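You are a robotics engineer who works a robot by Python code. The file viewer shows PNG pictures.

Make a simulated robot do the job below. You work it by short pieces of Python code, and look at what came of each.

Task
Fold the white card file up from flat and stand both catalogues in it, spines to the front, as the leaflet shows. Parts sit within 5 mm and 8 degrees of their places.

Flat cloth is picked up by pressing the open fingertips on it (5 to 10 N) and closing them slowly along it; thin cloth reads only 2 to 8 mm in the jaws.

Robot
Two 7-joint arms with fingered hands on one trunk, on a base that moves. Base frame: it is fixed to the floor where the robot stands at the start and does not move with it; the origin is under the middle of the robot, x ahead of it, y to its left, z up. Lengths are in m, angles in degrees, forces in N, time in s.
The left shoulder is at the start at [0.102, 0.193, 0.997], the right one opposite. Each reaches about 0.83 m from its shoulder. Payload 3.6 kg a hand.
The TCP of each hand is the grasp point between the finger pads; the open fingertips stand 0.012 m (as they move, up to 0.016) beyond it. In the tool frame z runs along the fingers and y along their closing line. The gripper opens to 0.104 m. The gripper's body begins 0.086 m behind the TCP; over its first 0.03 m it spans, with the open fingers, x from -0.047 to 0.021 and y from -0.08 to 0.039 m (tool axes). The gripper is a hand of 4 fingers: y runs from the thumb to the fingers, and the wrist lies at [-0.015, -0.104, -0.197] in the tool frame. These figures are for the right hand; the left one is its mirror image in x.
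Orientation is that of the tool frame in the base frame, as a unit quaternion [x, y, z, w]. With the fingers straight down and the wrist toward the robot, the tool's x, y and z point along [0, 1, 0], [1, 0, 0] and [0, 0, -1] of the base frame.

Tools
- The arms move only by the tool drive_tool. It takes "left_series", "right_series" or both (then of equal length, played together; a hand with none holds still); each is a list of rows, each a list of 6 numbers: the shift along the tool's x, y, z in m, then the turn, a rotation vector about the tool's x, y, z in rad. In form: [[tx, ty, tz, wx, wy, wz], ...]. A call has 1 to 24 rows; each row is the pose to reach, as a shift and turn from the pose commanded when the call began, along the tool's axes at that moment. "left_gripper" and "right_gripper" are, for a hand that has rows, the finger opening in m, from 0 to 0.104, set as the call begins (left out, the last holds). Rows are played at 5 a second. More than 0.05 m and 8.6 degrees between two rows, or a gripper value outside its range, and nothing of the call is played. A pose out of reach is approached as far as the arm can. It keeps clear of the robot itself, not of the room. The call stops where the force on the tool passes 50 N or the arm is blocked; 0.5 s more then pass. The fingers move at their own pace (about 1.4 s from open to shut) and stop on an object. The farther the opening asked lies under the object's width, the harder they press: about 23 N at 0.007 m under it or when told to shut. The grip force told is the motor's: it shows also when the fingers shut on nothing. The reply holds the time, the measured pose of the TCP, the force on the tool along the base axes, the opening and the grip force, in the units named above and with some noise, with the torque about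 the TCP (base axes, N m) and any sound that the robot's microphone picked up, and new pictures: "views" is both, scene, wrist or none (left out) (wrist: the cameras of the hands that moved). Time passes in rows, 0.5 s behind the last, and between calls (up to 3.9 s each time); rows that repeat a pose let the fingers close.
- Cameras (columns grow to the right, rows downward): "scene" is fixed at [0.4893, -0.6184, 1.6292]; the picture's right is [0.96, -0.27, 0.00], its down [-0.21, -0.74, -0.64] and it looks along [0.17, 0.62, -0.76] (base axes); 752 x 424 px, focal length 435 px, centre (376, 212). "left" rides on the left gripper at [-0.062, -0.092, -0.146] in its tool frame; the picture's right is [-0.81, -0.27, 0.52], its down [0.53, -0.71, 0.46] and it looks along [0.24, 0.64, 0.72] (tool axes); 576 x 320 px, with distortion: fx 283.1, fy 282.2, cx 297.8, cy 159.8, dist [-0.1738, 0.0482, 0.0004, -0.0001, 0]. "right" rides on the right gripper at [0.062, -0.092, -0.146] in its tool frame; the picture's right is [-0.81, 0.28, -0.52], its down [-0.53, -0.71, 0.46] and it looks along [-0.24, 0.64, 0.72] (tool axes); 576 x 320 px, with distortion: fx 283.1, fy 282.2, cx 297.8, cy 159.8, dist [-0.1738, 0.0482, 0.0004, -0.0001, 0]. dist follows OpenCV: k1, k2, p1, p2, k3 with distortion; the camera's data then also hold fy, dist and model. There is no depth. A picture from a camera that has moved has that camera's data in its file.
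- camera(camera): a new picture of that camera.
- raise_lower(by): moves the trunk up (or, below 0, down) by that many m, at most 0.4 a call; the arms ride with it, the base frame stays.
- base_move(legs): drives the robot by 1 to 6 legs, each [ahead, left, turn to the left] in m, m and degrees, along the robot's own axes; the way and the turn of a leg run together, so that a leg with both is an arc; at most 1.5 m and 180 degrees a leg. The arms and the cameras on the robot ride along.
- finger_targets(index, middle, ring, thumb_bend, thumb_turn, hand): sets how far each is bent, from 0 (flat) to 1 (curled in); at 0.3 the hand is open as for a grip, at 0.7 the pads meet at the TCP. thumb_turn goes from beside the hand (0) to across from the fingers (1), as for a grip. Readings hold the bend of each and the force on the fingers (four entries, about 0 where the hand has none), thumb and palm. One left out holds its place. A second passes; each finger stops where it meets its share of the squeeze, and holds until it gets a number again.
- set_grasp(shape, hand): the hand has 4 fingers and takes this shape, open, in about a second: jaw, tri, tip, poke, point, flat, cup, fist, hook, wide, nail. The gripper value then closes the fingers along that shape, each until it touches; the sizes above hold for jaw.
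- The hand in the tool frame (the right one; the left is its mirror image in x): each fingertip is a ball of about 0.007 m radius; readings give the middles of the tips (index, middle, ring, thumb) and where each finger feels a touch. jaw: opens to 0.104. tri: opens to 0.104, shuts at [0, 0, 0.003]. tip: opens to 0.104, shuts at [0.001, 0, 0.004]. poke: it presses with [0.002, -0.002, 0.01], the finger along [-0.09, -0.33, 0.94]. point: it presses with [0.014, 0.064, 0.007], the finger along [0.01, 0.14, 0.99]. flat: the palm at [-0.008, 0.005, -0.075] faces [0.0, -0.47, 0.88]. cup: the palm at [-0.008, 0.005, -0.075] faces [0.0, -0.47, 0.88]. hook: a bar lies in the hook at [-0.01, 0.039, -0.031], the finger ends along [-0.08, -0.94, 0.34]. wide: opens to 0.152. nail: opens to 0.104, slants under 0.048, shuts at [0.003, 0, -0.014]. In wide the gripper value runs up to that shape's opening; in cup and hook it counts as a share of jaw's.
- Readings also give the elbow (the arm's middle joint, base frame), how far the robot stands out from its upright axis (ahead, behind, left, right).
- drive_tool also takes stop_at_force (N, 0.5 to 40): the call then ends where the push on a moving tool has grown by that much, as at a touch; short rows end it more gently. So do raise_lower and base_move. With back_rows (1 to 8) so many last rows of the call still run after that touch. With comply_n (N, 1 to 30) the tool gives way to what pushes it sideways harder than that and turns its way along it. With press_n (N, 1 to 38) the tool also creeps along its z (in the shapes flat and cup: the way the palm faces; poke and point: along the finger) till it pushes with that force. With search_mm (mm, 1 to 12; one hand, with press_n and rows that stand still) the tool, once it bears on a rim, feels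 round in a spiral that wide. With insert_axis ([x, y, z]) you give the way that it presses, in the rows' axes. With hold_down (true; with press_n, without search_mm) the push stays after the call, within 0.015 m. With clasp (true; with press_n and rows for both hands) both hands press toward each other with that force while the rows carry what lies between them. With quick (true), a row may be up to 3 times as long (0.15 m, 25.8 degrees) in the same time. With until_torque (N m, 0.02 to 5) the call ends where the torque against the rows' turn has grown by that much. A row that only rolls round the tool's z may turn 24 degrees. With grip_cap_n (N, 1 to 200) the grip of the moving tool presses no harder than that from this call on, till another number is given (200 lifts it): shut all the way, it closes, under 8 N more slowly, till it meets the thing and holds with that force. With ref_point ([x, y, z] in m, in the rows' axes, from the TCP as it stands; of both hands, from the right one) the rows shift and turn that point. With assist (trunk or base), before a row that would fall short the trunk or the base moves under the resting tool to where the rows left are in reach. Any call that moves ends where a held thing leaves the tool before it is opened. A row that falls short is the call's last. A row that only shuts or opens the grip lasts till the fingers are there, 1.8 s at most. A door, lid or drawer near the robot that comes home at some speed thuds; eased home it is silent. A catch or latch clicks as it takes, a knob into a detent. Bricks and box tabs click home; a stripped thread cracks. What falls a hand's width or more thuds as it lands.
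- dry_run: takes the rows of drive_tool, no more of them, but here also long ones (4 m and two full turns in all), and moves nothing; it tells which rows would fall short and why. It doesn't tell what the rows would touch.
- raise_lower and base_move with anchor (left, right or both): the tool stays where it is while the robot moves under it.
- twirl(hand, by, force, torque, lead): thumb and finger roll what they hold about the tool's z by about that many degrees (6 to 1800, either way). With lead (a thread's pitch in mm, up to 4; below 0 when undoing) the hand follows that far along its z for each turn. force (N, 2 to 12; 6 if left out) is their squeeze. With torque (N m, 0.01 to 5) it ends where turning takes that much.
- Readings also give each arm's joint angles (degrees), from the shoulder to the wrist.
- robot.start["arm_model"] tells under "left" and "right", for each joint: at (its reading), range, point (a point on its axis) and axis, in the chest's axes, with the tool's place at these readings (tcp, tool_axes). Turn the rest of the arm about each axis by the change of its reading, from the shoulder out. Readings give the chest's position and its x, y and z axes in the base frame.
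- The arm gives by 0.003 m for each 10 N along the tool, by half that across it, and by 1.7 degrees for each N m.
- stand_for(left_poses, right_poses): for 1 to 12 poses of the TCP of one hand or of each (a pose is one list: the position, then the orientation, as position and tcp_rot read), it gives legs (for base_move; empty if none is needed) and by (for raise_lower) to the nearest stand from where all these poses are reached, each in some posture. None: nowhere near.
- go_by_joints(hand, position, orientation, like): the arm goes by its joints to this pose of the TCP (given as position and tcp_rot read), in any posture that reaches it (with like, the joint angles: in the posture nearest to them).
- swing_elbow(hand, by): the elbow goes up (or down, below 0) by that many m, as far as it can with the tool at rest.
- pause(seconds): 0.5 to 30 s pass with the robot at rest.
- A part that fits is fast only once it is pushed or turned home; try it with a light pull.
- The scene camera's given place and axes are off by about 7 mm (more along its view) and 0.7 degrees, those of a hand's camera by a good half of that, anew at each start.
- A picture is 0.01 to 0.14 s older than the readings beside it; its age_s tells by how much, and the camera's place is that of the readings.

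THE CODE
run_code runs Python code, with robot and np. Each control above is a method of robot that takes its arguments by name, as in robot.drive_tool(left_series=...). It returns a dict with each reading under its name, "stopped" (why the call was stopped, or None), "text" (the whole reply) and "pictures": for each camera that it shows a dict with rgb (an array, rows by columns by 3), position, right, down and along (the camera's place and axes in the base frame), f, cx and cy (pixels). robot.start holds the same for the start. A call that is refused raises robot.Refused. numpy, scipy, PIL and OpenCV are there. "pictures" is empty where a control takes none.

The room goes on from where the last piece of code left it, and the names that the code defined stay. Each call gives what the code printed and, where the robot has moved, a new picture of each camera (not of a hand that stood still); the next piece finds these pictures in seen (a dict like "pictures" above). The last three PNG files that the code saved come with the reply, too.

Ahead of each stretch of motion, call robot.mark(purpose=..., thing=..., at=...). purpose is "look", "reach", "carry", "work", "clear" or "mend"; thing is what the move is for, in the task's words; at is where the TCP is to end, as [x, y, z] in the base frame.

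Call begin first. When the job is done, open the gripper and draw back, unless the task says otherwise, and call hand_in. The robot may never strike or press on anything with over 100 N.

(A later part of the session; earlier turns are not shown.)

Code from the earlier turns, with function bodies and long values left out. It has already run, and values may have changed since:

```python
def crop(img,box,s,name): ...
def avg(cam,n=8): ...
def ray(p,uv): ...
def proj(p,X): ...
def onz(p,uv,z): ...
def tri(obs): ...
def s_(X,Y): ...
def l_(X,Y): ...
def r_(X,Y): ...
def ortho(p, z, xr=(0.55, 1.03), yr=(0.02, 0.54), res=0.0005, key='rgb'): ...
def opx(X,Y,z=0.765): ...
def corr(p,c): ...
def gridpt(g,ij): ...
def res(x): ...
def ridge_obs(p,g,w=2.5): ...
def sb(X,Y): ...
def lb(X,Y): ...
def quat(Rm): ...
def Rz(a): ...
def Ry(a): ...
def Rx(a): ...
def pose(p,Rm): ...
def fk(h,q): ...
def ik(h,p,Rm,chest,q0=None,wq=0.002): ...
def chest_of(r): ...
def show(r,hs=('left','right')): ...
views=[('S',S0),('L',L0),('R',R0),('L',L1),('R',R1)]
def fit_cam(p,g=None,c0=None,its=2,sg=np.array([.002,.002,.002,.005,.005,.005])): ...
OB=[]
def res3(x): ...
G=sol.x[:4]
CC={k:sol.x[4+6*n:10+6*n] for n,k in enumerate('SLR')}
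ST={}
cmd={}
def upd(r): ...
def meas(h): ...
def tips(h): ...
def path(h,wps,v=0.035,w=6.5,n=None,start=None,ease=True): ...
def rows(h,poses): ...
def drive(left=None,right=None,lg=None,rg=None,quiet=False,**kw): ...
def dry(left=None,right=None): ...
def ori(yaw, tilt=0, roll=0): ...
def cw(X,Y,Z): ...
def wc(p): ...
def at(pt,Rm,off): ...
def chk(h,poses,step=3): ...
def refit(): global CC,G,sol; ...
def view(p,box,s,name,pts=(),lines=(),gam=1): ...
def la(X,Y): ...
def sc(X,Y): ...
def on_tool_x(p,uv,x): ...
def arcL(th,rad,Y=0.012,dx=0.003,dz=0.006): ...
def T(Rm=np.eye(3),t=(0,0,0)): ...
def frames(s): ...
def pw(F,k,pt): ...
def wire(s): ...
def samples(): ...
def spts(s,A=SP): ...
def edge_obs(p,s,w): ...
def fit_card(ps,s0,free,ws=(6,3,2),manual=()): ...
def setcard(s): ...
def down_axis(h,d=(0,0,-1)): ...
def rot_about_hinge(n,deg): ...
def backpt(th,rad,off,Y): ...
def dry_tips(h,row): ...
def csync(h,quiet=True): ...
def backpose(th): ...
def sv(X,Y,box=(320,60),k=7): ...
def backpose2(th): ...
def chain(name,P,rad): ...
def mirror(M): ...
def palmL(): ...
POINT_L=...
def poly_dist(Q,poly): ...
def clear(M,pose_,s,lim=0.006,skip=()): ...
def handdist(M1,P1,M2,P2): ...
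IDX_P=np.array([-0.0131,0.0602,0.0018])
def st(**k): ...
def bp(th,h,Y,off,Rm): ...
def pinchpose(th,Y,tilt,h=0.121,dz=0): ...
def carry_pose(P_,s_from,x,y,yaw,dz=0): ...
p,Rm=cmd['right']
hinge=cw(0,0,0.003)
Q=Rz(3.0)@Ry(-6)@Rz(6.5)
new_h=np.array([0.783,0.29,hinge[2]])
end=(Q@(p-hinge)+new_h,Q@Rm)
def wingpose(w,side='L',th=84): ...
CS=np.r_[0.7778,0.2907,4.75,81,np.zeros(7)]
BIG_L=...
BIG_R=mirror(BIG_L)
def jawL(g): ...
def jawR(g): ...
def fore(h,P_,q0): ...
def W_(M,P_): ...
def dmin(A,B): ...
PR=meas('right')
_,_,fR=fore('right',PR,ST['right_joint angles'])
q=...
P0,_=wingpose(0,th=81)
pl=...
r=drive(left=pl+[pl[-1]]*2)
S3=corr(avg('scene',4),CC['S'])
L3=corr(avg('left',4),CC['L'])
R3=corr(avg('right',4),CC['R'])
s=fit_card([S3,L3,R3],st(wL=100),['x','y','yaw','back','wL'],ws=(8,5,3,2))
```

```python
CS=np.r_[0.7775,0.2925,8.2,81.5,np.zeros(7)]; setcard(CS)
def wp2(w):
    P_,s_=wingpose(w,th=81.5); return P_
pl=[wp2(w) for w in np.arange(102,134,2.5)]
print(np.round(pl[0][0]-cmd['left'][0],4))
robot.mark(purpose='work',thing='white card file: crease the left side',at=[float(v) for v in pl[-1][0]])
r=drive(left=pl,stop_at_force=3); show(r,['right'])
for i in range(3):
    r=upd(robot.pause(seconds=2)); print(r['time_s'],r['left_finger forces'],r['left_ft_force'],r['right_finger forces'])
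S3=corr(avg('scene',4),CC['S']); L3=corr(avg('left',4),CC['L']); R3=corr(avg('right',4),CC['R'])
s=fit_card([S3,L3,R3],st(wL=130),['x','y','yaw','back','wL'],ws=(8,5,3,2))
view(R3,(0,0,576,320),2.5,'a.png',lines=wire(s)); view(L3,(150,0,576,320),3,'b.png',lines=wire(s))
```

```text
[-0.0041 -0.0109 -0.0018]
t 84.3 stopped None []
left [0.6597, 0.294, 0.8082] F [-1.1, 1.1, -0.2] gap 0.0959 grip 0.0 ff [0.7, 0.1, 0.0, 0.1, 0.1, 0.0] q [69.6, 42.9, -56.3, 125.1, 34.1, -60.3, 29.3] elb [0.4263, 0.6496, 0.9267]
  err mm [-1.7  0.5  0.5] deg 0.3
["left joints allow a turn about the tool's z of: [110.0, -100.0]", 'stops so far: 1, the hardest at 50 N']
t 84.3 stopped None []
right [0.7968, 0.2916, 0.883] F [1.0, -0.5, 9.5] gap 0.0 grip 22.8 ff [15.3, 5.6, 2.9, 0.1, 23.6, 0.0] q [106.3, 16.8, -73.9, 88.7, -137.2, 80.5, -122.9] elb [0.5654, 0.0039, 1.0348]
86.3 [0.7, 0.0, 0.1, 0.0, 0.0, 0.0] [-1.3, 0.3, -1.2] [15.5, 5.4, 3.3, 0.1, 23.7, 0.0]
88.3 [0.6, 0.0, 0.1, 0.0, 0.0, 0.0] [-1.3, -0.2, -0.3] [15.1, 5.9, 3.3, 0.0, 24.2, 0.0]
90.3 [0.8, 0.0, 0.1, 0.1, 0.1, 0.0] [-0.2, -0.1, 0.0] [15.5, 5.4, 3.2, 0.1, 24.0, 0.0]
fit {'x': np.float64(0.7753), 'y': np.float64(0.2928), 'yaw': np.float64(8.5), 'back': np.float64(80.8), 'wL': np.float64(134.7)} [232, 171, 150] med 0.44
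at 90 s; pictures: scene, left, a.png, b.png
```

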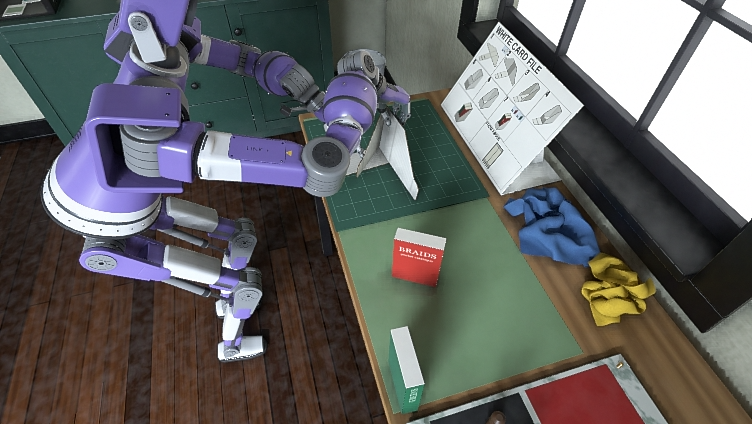

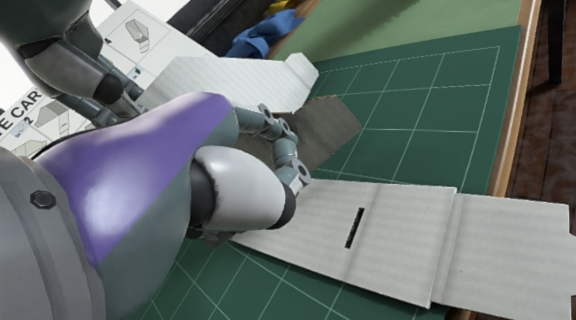

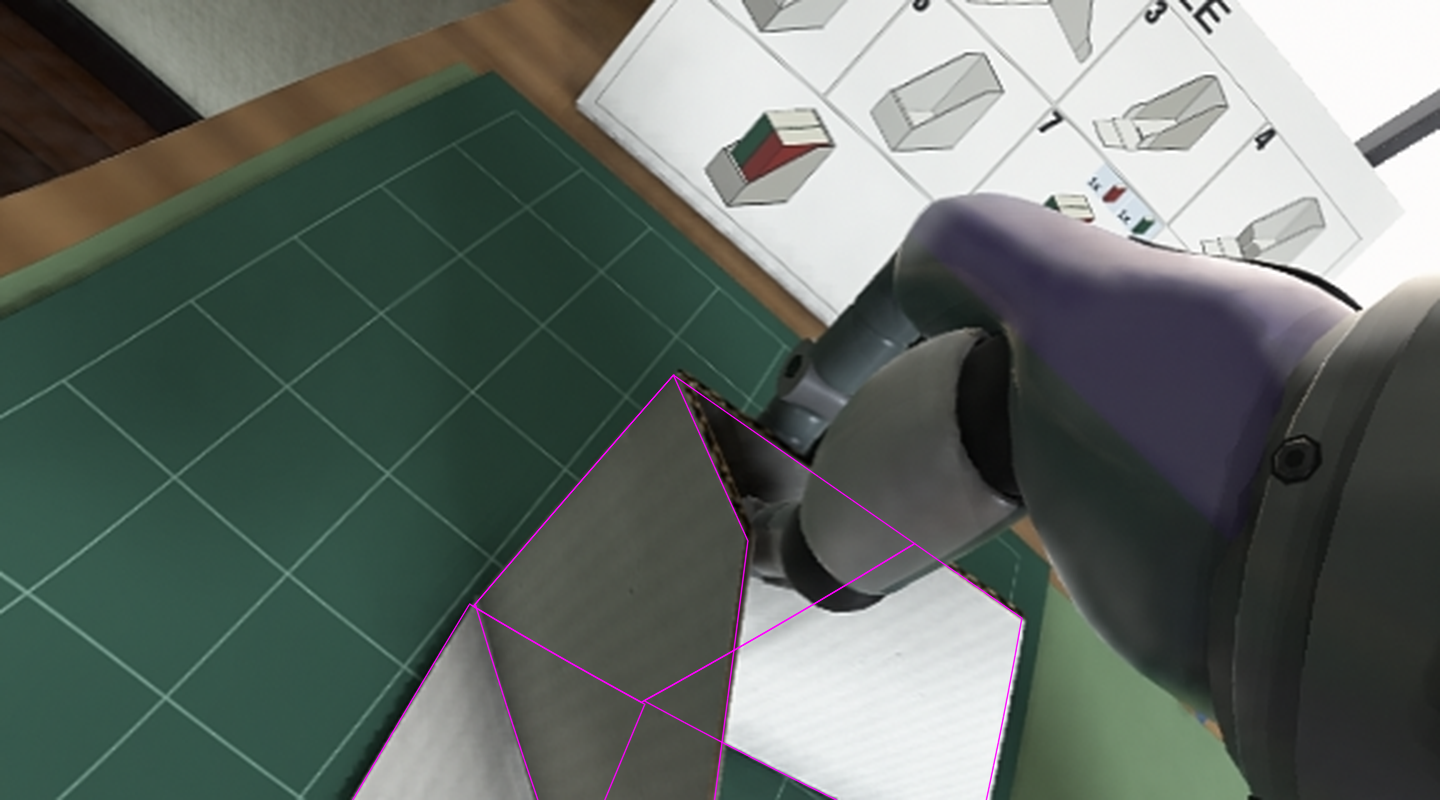

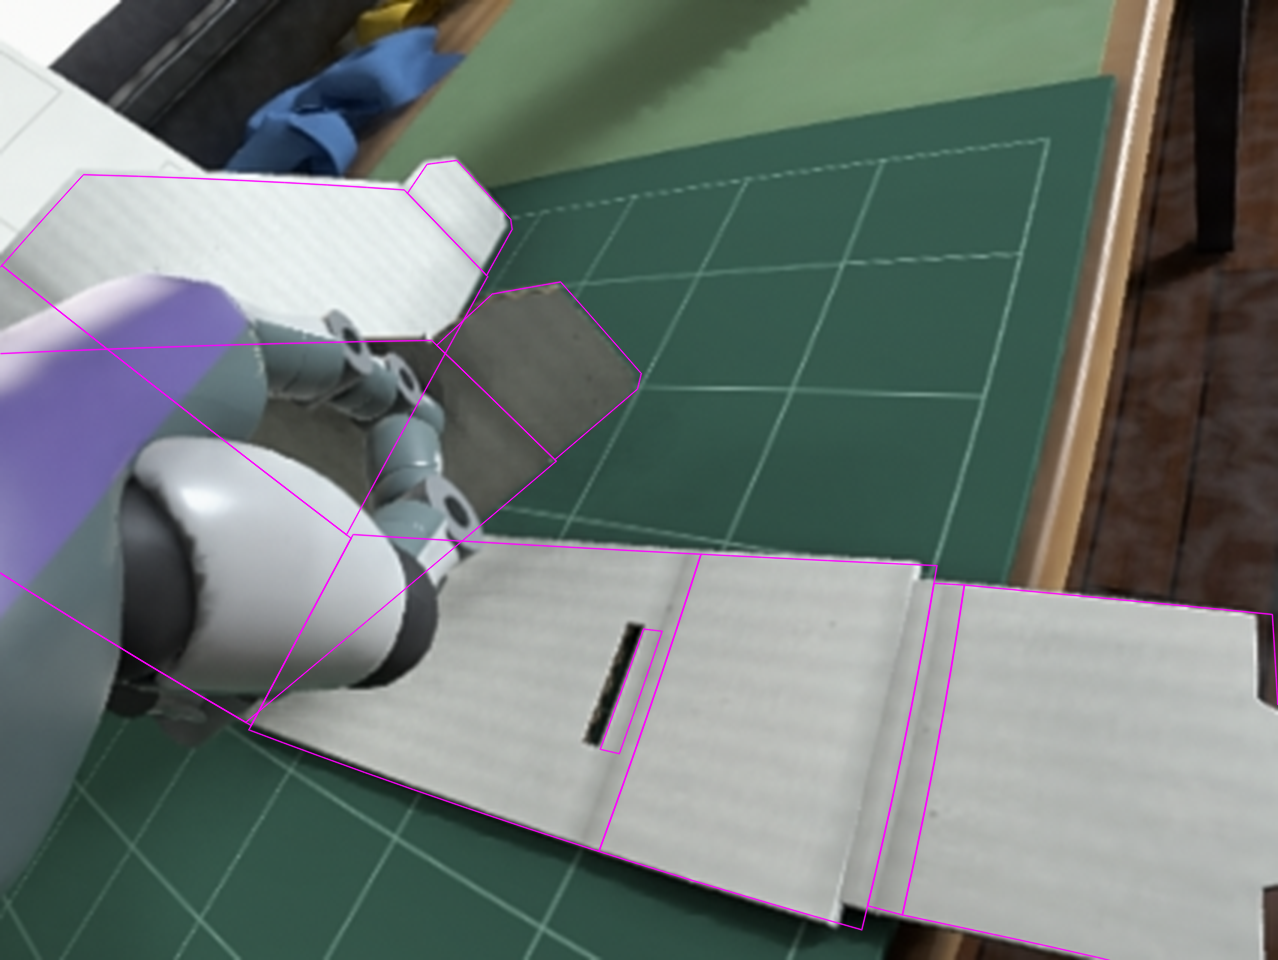

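```python
pl=[wp2(w) for w in(129,122,113,104,95,86,77,69,63,60)]
robot.mark(purpose='clear',thing='white card file: left side',at=[float(v) for v in pl[-1][0]])
r=drive(left=pl); show(r,['right']); print(r.get('left_touch'))
S3=corr(avg('scene',4),CC['S']); L3=corr(avg('left',4),CC['L']); R3=corr(avg('right',4),CC['R'])
for w in(62,70,78): s=fit_card([R3],st(wL=w,yaw=7),['x','y','yaw','back','wL'],ws=(12,8,5,3,2))
view(R3,(0,0,576,320),2.5,'a.png',lines=wire(s)); view(L3,(150,0,576,320),3,'b.png',lines=wire(s))
```

```text
t 92.8 stopped None []
left [0.6349, 0.4292, 0.8336] F [0.9, -0.4, 0.1] gap 0.0002 grip 0.0 ff [0.1, 0.0, 0.0, 0.0, 0.1, 0.0] q [77.0, 60.8, -51.4, 126.8, 61.0, -70.9, 21.2] elb [0.399, 0.7164, 0.999]
  err mm [0.1 1.1 0.6] deg 0.3
["left joints allow a turn about the tool's z of: [170.0, -120.0]", 'stops so far: 1, the hardest at 50 N']
t 92.8 stopped None []
right [0.7966, 0.2917, 0.883] F [0.9, -0.3, 9.6] gap 0.0 grip 22.8 ff [16.6, 5.0, 2.9, 0.0, 24.9, 0.0] q [106.2, 16.8, -73.8, 88.7, -137.1, 80.5, -122.9] elb [0.5654, 0.0039, 1.0348]
None
fit {'x': np.float64(0.7766), 'y': np.float64(0.292), 'yaw': np.float64(7.3), 'back': np.float64(81.2), 'wL': np.float64(87.8)} [183] med 0.43
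fit {'x': np.float64(0.7766), 'y': np.float64(0.2917), 'yaw': np.float64(7.3), 'back': np.float64(81.2), 'wL': np.float64(79.1)} [176] med 0.32
fit {'x': np.float64(0.7766), 'y': np.float64(0.2917), 'yaw': np.float64(7.3), 'back': np.float64(81.2), 'wL': np.float64(79.1)} [177] med 0.32
at 93 s; pictures: scene, left, a.png, b.png
```

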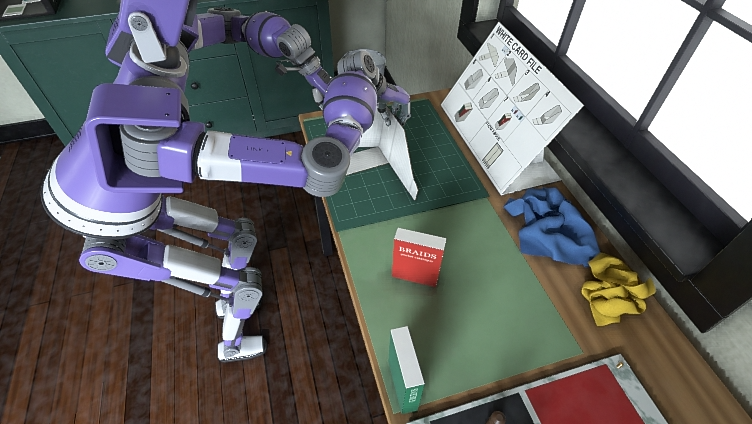

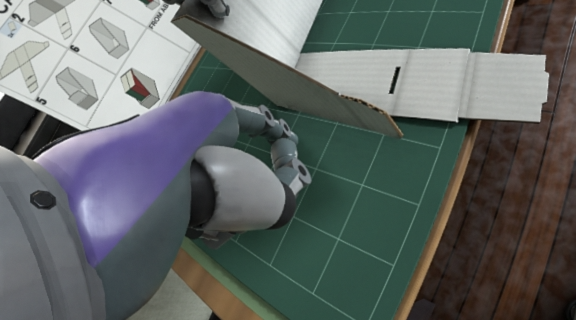

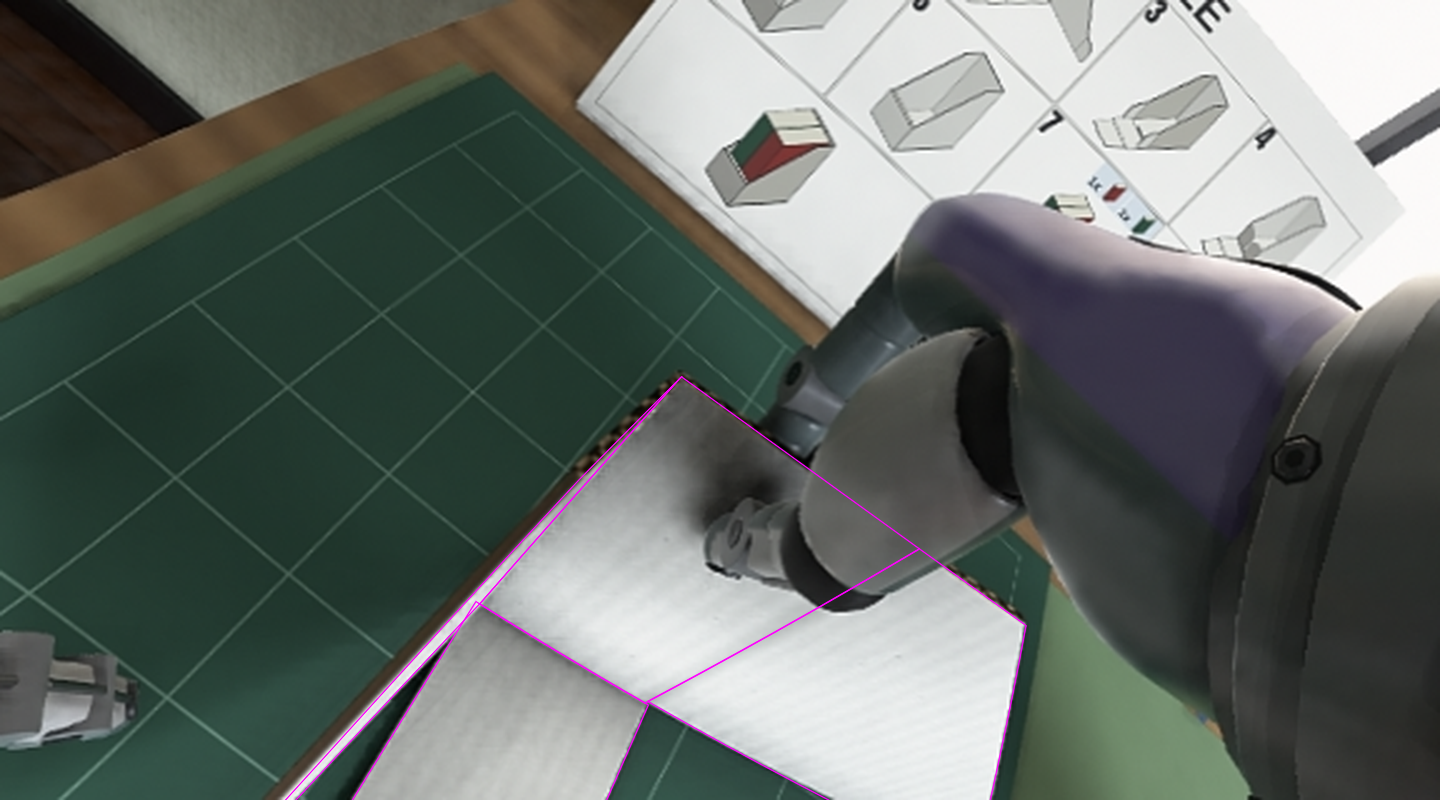

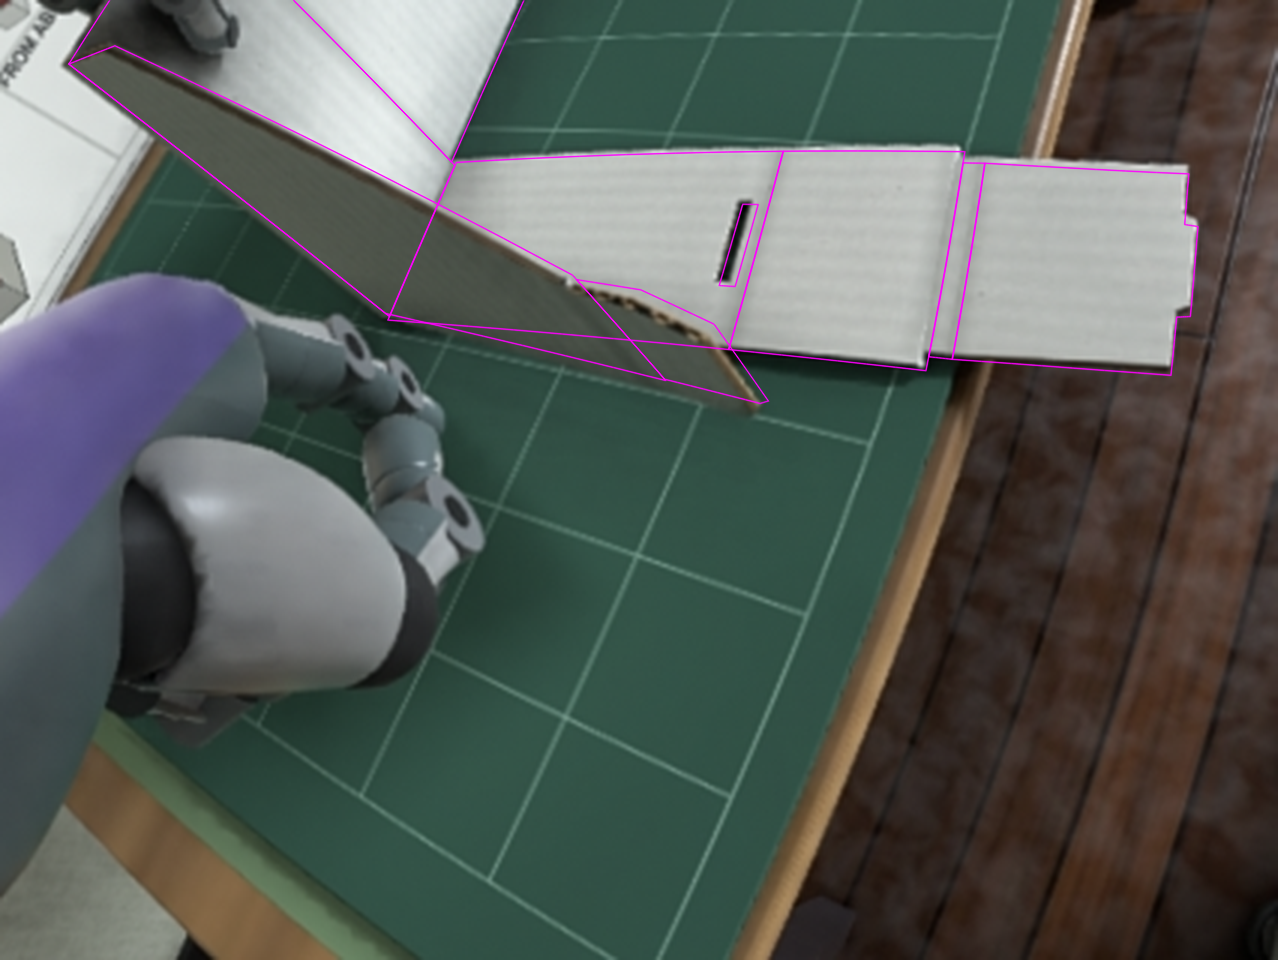

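```python
CS=np.r_[0.7775,0.2912,7.3,81.2,78,0,np.zeros(5)]; setcard(CS)
csync('right',False); p,Rm=meas('right'); Rm=cmd['right'][1]
newR=(p+Rz(CS[2])@[0.001,-0.021,0.005],Rm)
for w in(140,145,150,155): print(w,clear(jawR(0),newR,st(wL=w),0.012,skip=('back','wR')),handdist(POINT_L+BIG_L,wp2(w),jawR(0)+BIG_R,newR))
robot.mark(purpose='reach',thing='white card file: pinch the back further right',at=[float(v) for v in newR[0]])
up=(p+[0,0,0.0005],Rm)
r=drive(right=[up,up]+path('right',[newR],n=3,start=up),rg=0.012,quiet=True)
r=drive(right=[newR]*4,rg=0.0,quiet=True)
r=drive(right=[cmd['right']]*4,press_n=9,hold_down=True,insert_axis=down_axis('right')); print(ST['right_fingertips'])
S3=corr(avg('scene',4),CC['S']); L3=corr(avg('left',4),CC['L']); R3=corr(avg('right',4),CC['R'])
for p_ in(S3,L3,R3): s=fit_card([p_],CS,['x','y','yaw','back','wL','wR'],ws=(12,8,5,3,2))
view(R3,(0,0,576,320),2.5,'a.png',lines=wire(s)); view(L3,(150,0,576,320),3,'b.png',lines=wire(s))
```

```text
right cmd-meas mm [-1.7 -1.2 -5.6] deg [-0.39  0.16 -0.27]
140 {} 65
145 {'th2-wL': 9.7, 'th1-wL': 10.7} 58
150 {'th2-wL': 6.0, 'th1-wL': 7.9} 52
155 {'th2-wL': 2.4, 'th1-wL': 6.3} 43
t 97.3 stopped None []
right [0.8024, 0.2698, 0.8864] F [1.8, -1.0, 9.2] gap 0.0 grip 22.5 ff [13.7, 6.3, 3.5, 0.0, 23.4, 0.0] q [106.6, 19.6, -73.4, 89.3, -135.9, 79.7, -124.5] elb [0.5596, -0.0084, 1.0385]
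  err mm [ 2.1 -1.2 -1.6] deg 0.3
["right joints allow a turn about the tool's z of: [90.0, -40.0]", 'stops so far: 1, the hardest at 50 N']
[[0.0114, 0.0053, 0.0031], [-0.0124, 0.0041, 0.0039], [-0.0282, 0.0025, 0.0013], [0.0035, -0.0061, 0.003]]
fit {'x': np.float64(0.777), 'y': np.float64(0.2929), 'yaw': np.float64(2.5), 'back': np.float64(78.8), 'wL': np.float64(79.0), 'wR': np.float64(2.1)} [178] med 0.14
fit {'x': np.float64(0.779), 'y': np.float64(0.2928), 'yaw': np.float64(4.3), 'back': np.float64(76.3), 'wL': np.float64(82.4), 'wR': np.float64(4.7)} [235] med 0.35
fit {'x': np.float64(0.7771), 'y': np.float64(0.2924), 'yaw': np.float64(3.4), 'back': np.float64(78.6), 'wL': np.float64(77.3), 'wR': np.float64(1.8)} [169] med 0.31
at 97 s; pictures: scene, right, a.png, b.png
```

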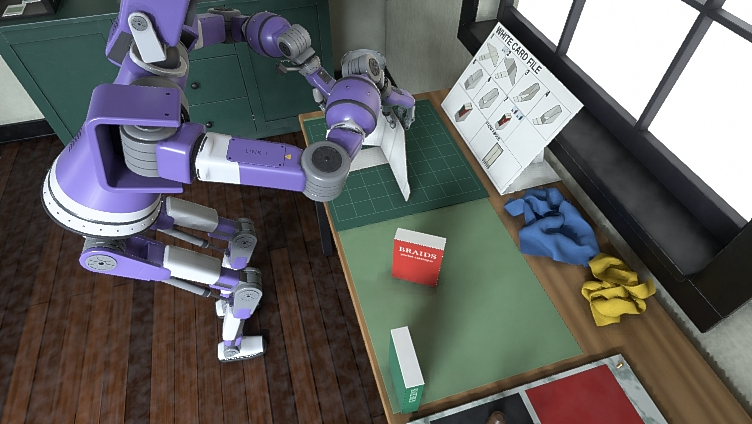

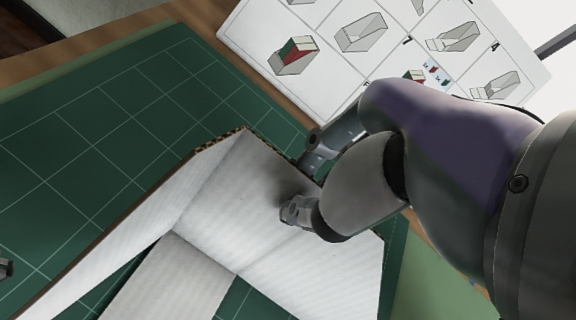

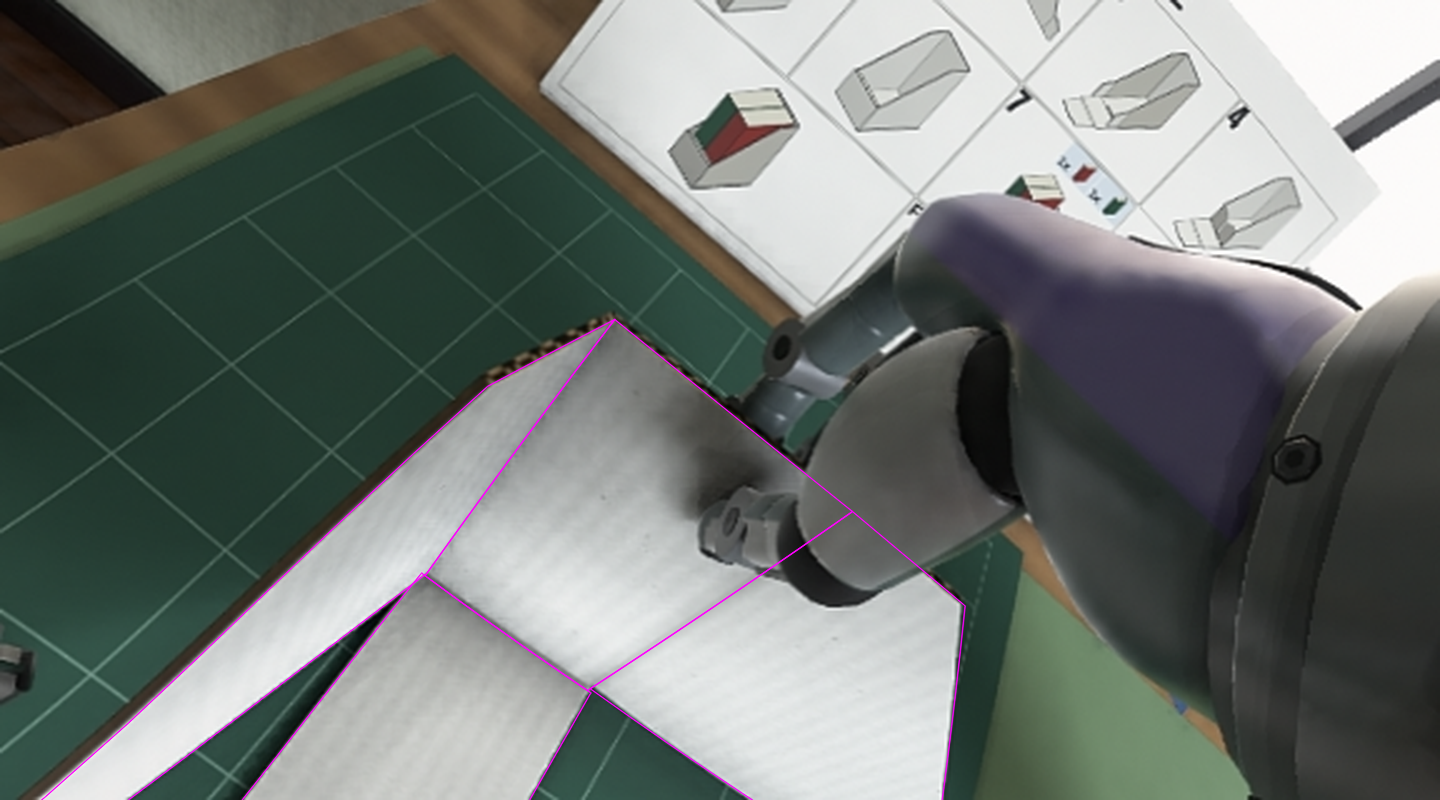

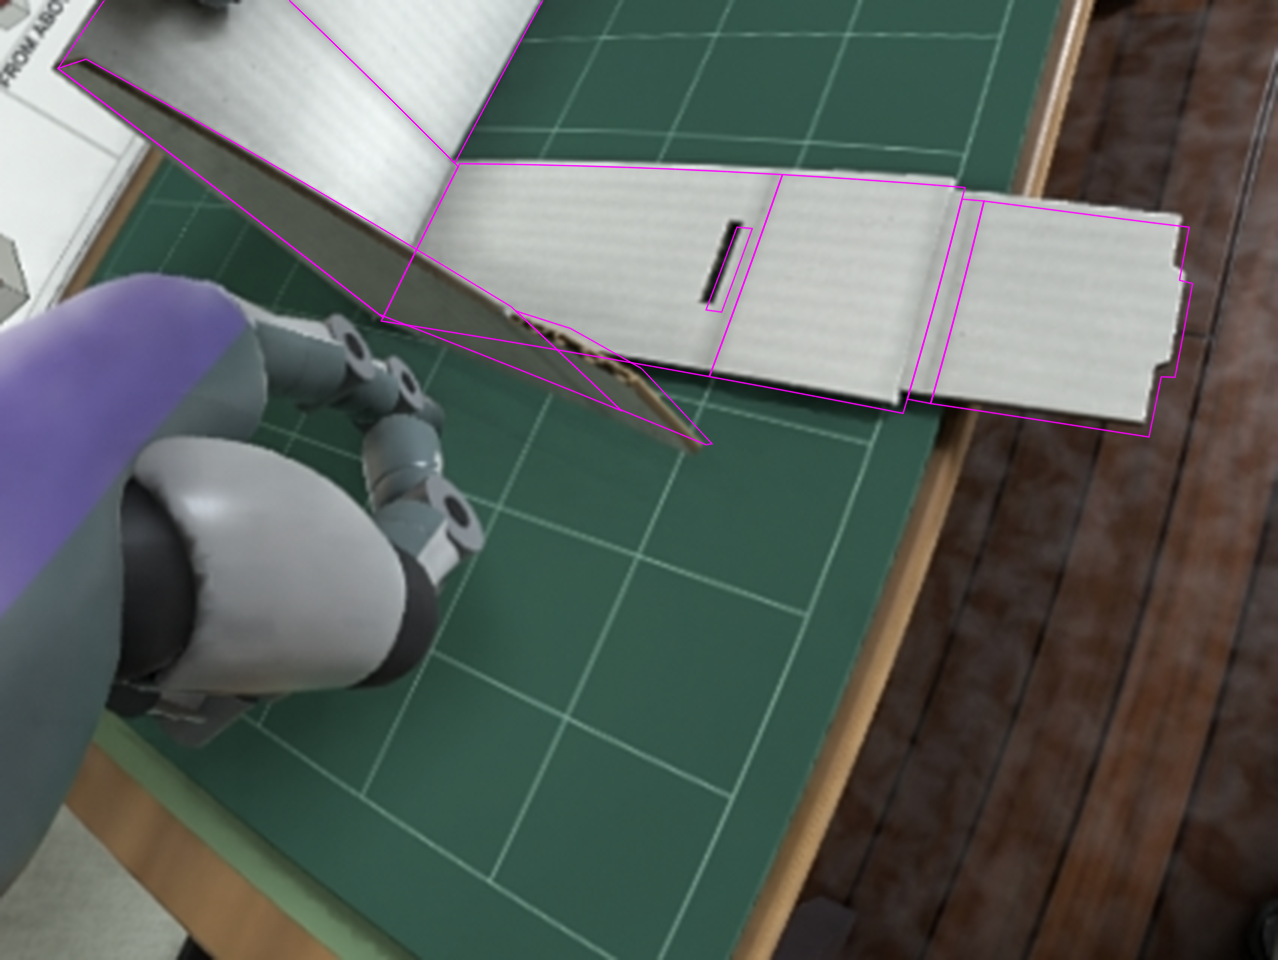

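```python
def addview(k,p):
    q,c,n=fit_cam(corr(p,CC[k]),its=3); print(k,np.round(c,4),n)
    if n>60: views.append((k,p)); OB.append(ridge_obs(q,G))
Lr=avg('left',5); Rr_=avg('right',5); addview('L',Lr); addview('R',Rr_); refit()
def look(n=4,cams='SLR',grid=True):
    out={}
    for k in cams:
        p=corr(avg({'S':'scene','L':'left','R':'right'}[k],n),CC[k])
        if grid and k!='S':
            q,c,m=fit_cam(p,its=2,sg=np.array([.0008,.0008,.0008,.002,.002,.002]))
            if m>40: p=q
        out[k]=p
    return out
V_=look()
for k in 'SLR': s=fit_card([V_[k]],st(yaw=3.3,back=78.5),['x','y','yaw','back','wL'],ws=(8,5,3,2))
s=fit_card(list(V_.values()),s,['x','y','yaw','back','wL','wR'],ws=(3,2))
CS=s.copy(); setcard(CS)
def wp2(w): return wingpose(w,th=CS[3])[0]
pl=path('left',[wp2(74)],n=2,ease=False)+[wp2(w) for w in(83,92,101,110,119,127,133)]
robot.mark(purpose='work',thing='white card file: crease the left side',at=[float(v) for v in wp2(146)[0]])
r=drive(left=pl,quiet=True)
r=drive(left=[wp2(w) for w in np.arange(135.5,148.1,2.5)],stop_at_force=3); show(r,['right'])
V_=look(); s=fit_card(list(V_.values()),st(wL=146,yaw=CS[2]+2),['x','y','yaw','back','wL','wR'],ws=(8,5,3,2))
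view(V_['R'],(0,0,576,320),2.5,'a.png',lines=wire(s)); view(V_['L'],(150,0,576,320),3,'b.png',lines=wire(s))
```

```text
L [ 0.0004  0.0001  0.0003  0.0002 -0.0002  0.0026] 257
R [ 0.0003  0.0004 -0.0005 -0.0004  0.0016  0.0027] 311
[0.59450001 0.08073108 0.76449556 0.02230409] [0.00092707 0.00085732 0.00267267 0.00154164]
{'S': array([ 0.0069, -0.0014, -0.0074,  0.0022,  0.0004, -0.0065]), 'L': array([-0.0016, -0.0052,  0.0042, -0.002 ,  0.0027,  0.0053]), 'R': array([-0.0025,  0.0021, -0.0033, -0.002 ,  0.0003, -0.0018])}
fit {'x': np.float64(0.7779), 'y': np.float64(0.2916), 'yaw': np.float64(0.8), 'back': np.float64(79.1), 'wL': np.float64(79.5)} [175] med 0.17
fit {'x': np.float64(0.7787), 'y': np.float64(0.2922), 'yaw': np.float64(4.0), 'back': np.float64(76.0), 'wL': np.float64(79.1)} [226] med 0.39
fit {'x': np.float64(0.7764), 'y': np.float64(0.2917), 'yaw': np.float64(2.9), 'back': np.float64(78.0), 'wL': np.float64(77.4)} [175] med 0.23
fit {'x': np.float64(0.7786), 'y': np.float64(0.2927), 'yaw': np.float64(4.1), 'back': np.float64(79.0), 'wL': np.float64(77.0), 'wR': np.float64(4.9)} [181, 220, 172] med 0.39
t 101.5 stopped None []
left [0.6883, 0.2794, 0.8019] F [-1.2, -0.7, 0.5] gap 0.0002 grip 0.1 ff [0.8, 0.0, 0.1, 0.1, 0.0, 0.0] q [69.1, 39.0, -54.9, 119.4, 33.5, -56.6, 25.3] elb [0.4334, 0.6283, 0.912]
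  err mm [ 0.7  0.5 -2.3] deg 0.2
["left joints allow a turn about the tool's z of: [120.0, -110.0]", 'stops so far: 1, the hardest at 50 N']
t 101.5 stopped None []
right [0.8017, 0.2724, 0.8858] F [0.7, 0.7, 8.4] gap 0.0004 grip 23.3 ff [13.5, 7.1, 5.1, 0.1, 25.3, 0.0] q [106.5, 19.6, -73.4, 89.4, -135.8, 79.5, -124.6] elb [0.5581, -0.0087, 1.0331]
fit {'x': np.float64(0.7767), 'y': np.float64(0.2928), 'yaw': np.float64(3.3), 'back': np.float64(78.1), 'wL': np.float64(150.8), 'wR': np.float64(4.6)} [193, 159, 138] med 0.3
at 101 s; pictures: scene, left, a.png, b.png
```

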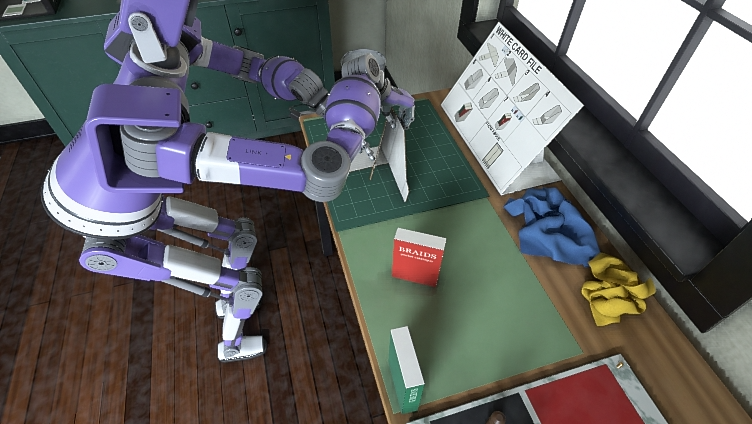

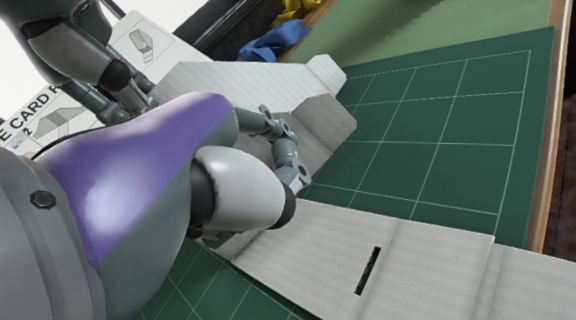

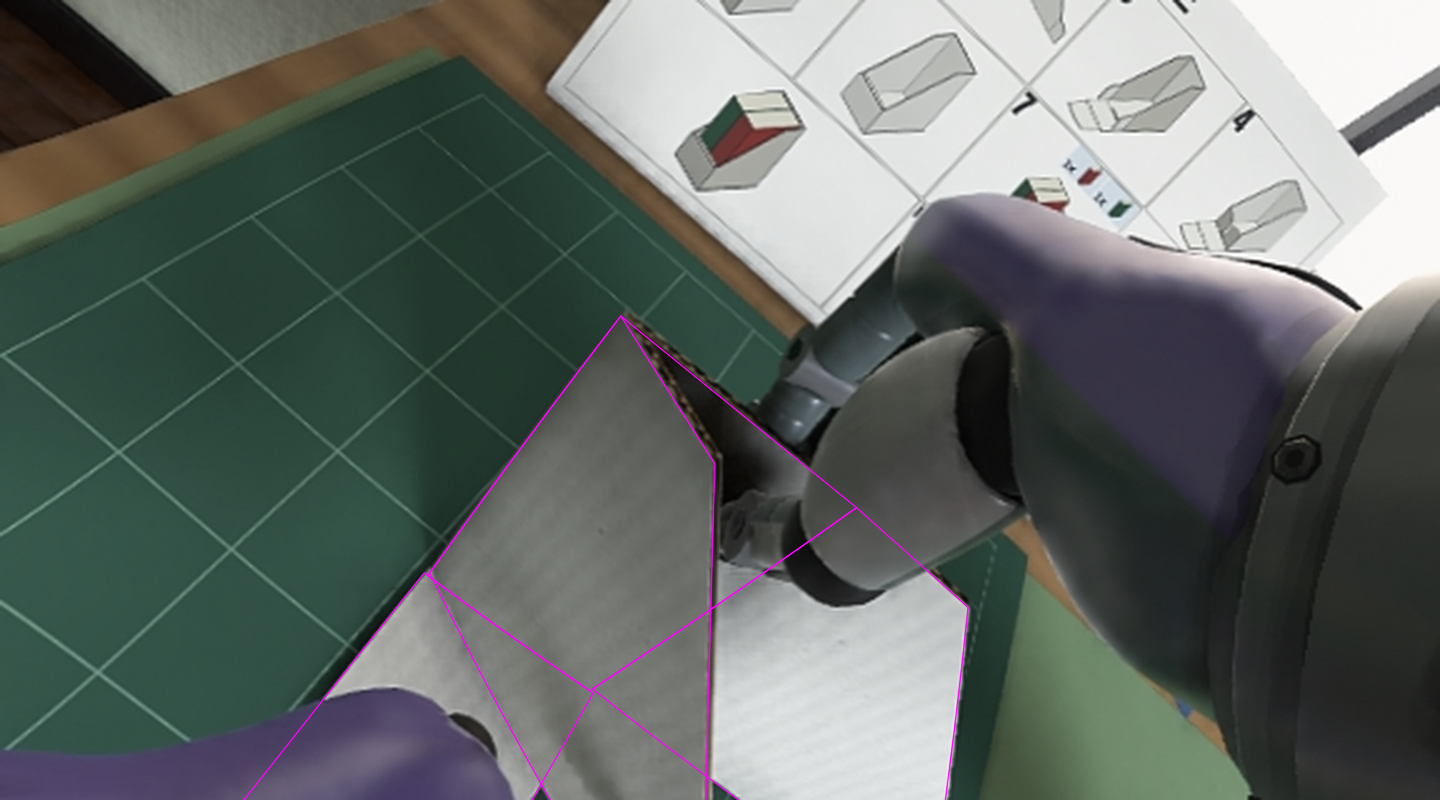

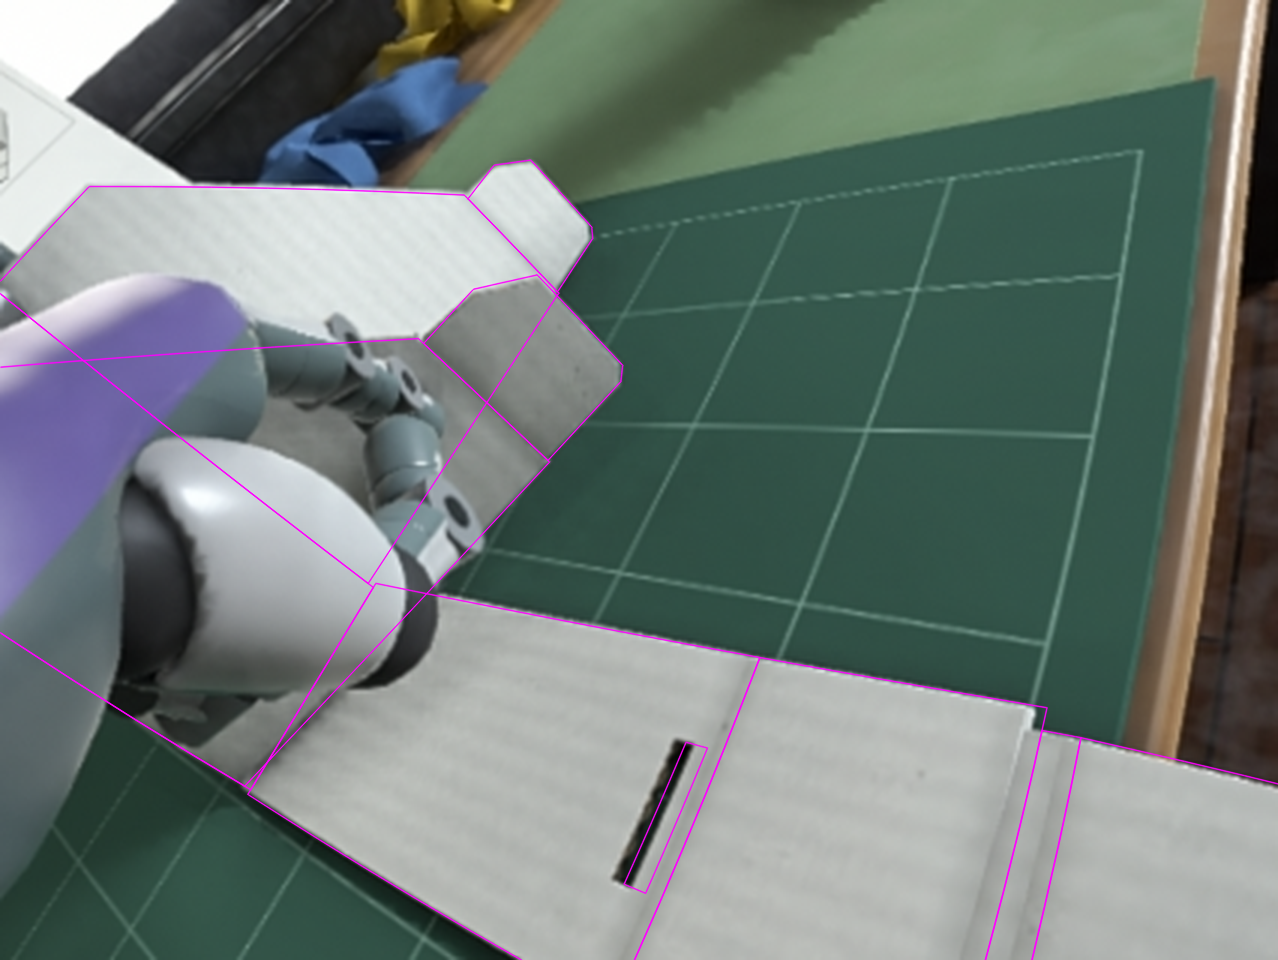

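```python
pl=[wp2(w) for w in(145,138,129,120,111,102,93,84,77,74)]
robot.mark(purpose='clear',thing='white card file: left side',at=[float(v) for v in pl[-1][0]])
r=drive(left=pl); show(r,['right']); print(r.get('left_touch'))
V_=look()
for w in(84,90,96): s=fit_card([V_['L'],V_['R']],st(wL=w,yaw=3.3),['x','y','yaw','back','wL'],ws=(8,5,3,2))
view(V_['R'],(0,80,400,320),3.5,'a.png',lines=wire(s)); view(V_['L'],(150,0,576,200),3.3,'b.png',lines=wire(s))
```

```text
t 103.8 stopped None []
left [0.639, 0.4132, 0.8338] F [-0.6, 0.1, -0.8] gap 0.0002 grip 0.1 ff [0.0, 0.1, 0.1, 0.1, 0.0, 0.0] q [76.7, 60.9, -52.4, 125.7, 63.6, -64.5, 13.2] elb [0.3951, 0.7188, 1.0029]
  err mm [-1.1 -0.8 -0.8] deg 0.2
["left joints allow a turn about the tool's z of: [160.0, -130.0]", 'stops so far: 1, the hardest at 50 N']
t 103.8 stopped None []
right [0.8018, 0.2719, 0.8856] F [0.8, 0.1, 8.8] gap 0.0003 grip 23.2 ff [13.8, 6.4, 4.9, 0.0, 25.2, 0.0] q [106.3, 19.7, -73.5, 89.4, -135.9, 79.3, -124.6] elb [0.5593, -0.0102, 1.0372]
None
fit {'x': np.float64(0.7774), 'y': np.float64(0.2915), 'yaw': np.float64(2.1), 'back': np.float64(77.7), 'wL': np.float64(83.4)} [154, 148] med 0.33
fit {'x': np.float64(0.7773), 'y': np.float64(0.2921), 'yaw': np.float64(2.3), 'back': np.float64(77.6), 'wL': np.float64(91.3)} [165, 101] med 0.32
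fit {'x': np.float64(0.7771), 'y': np.float64(0.2922), 'yaw': np.float64(2.4), 'back': np.float64(77.5), 'wL': np.float64(92.5)} [172, 101] med 0.3
at 104 s; pictures: scene, left, a.png, b.png
```

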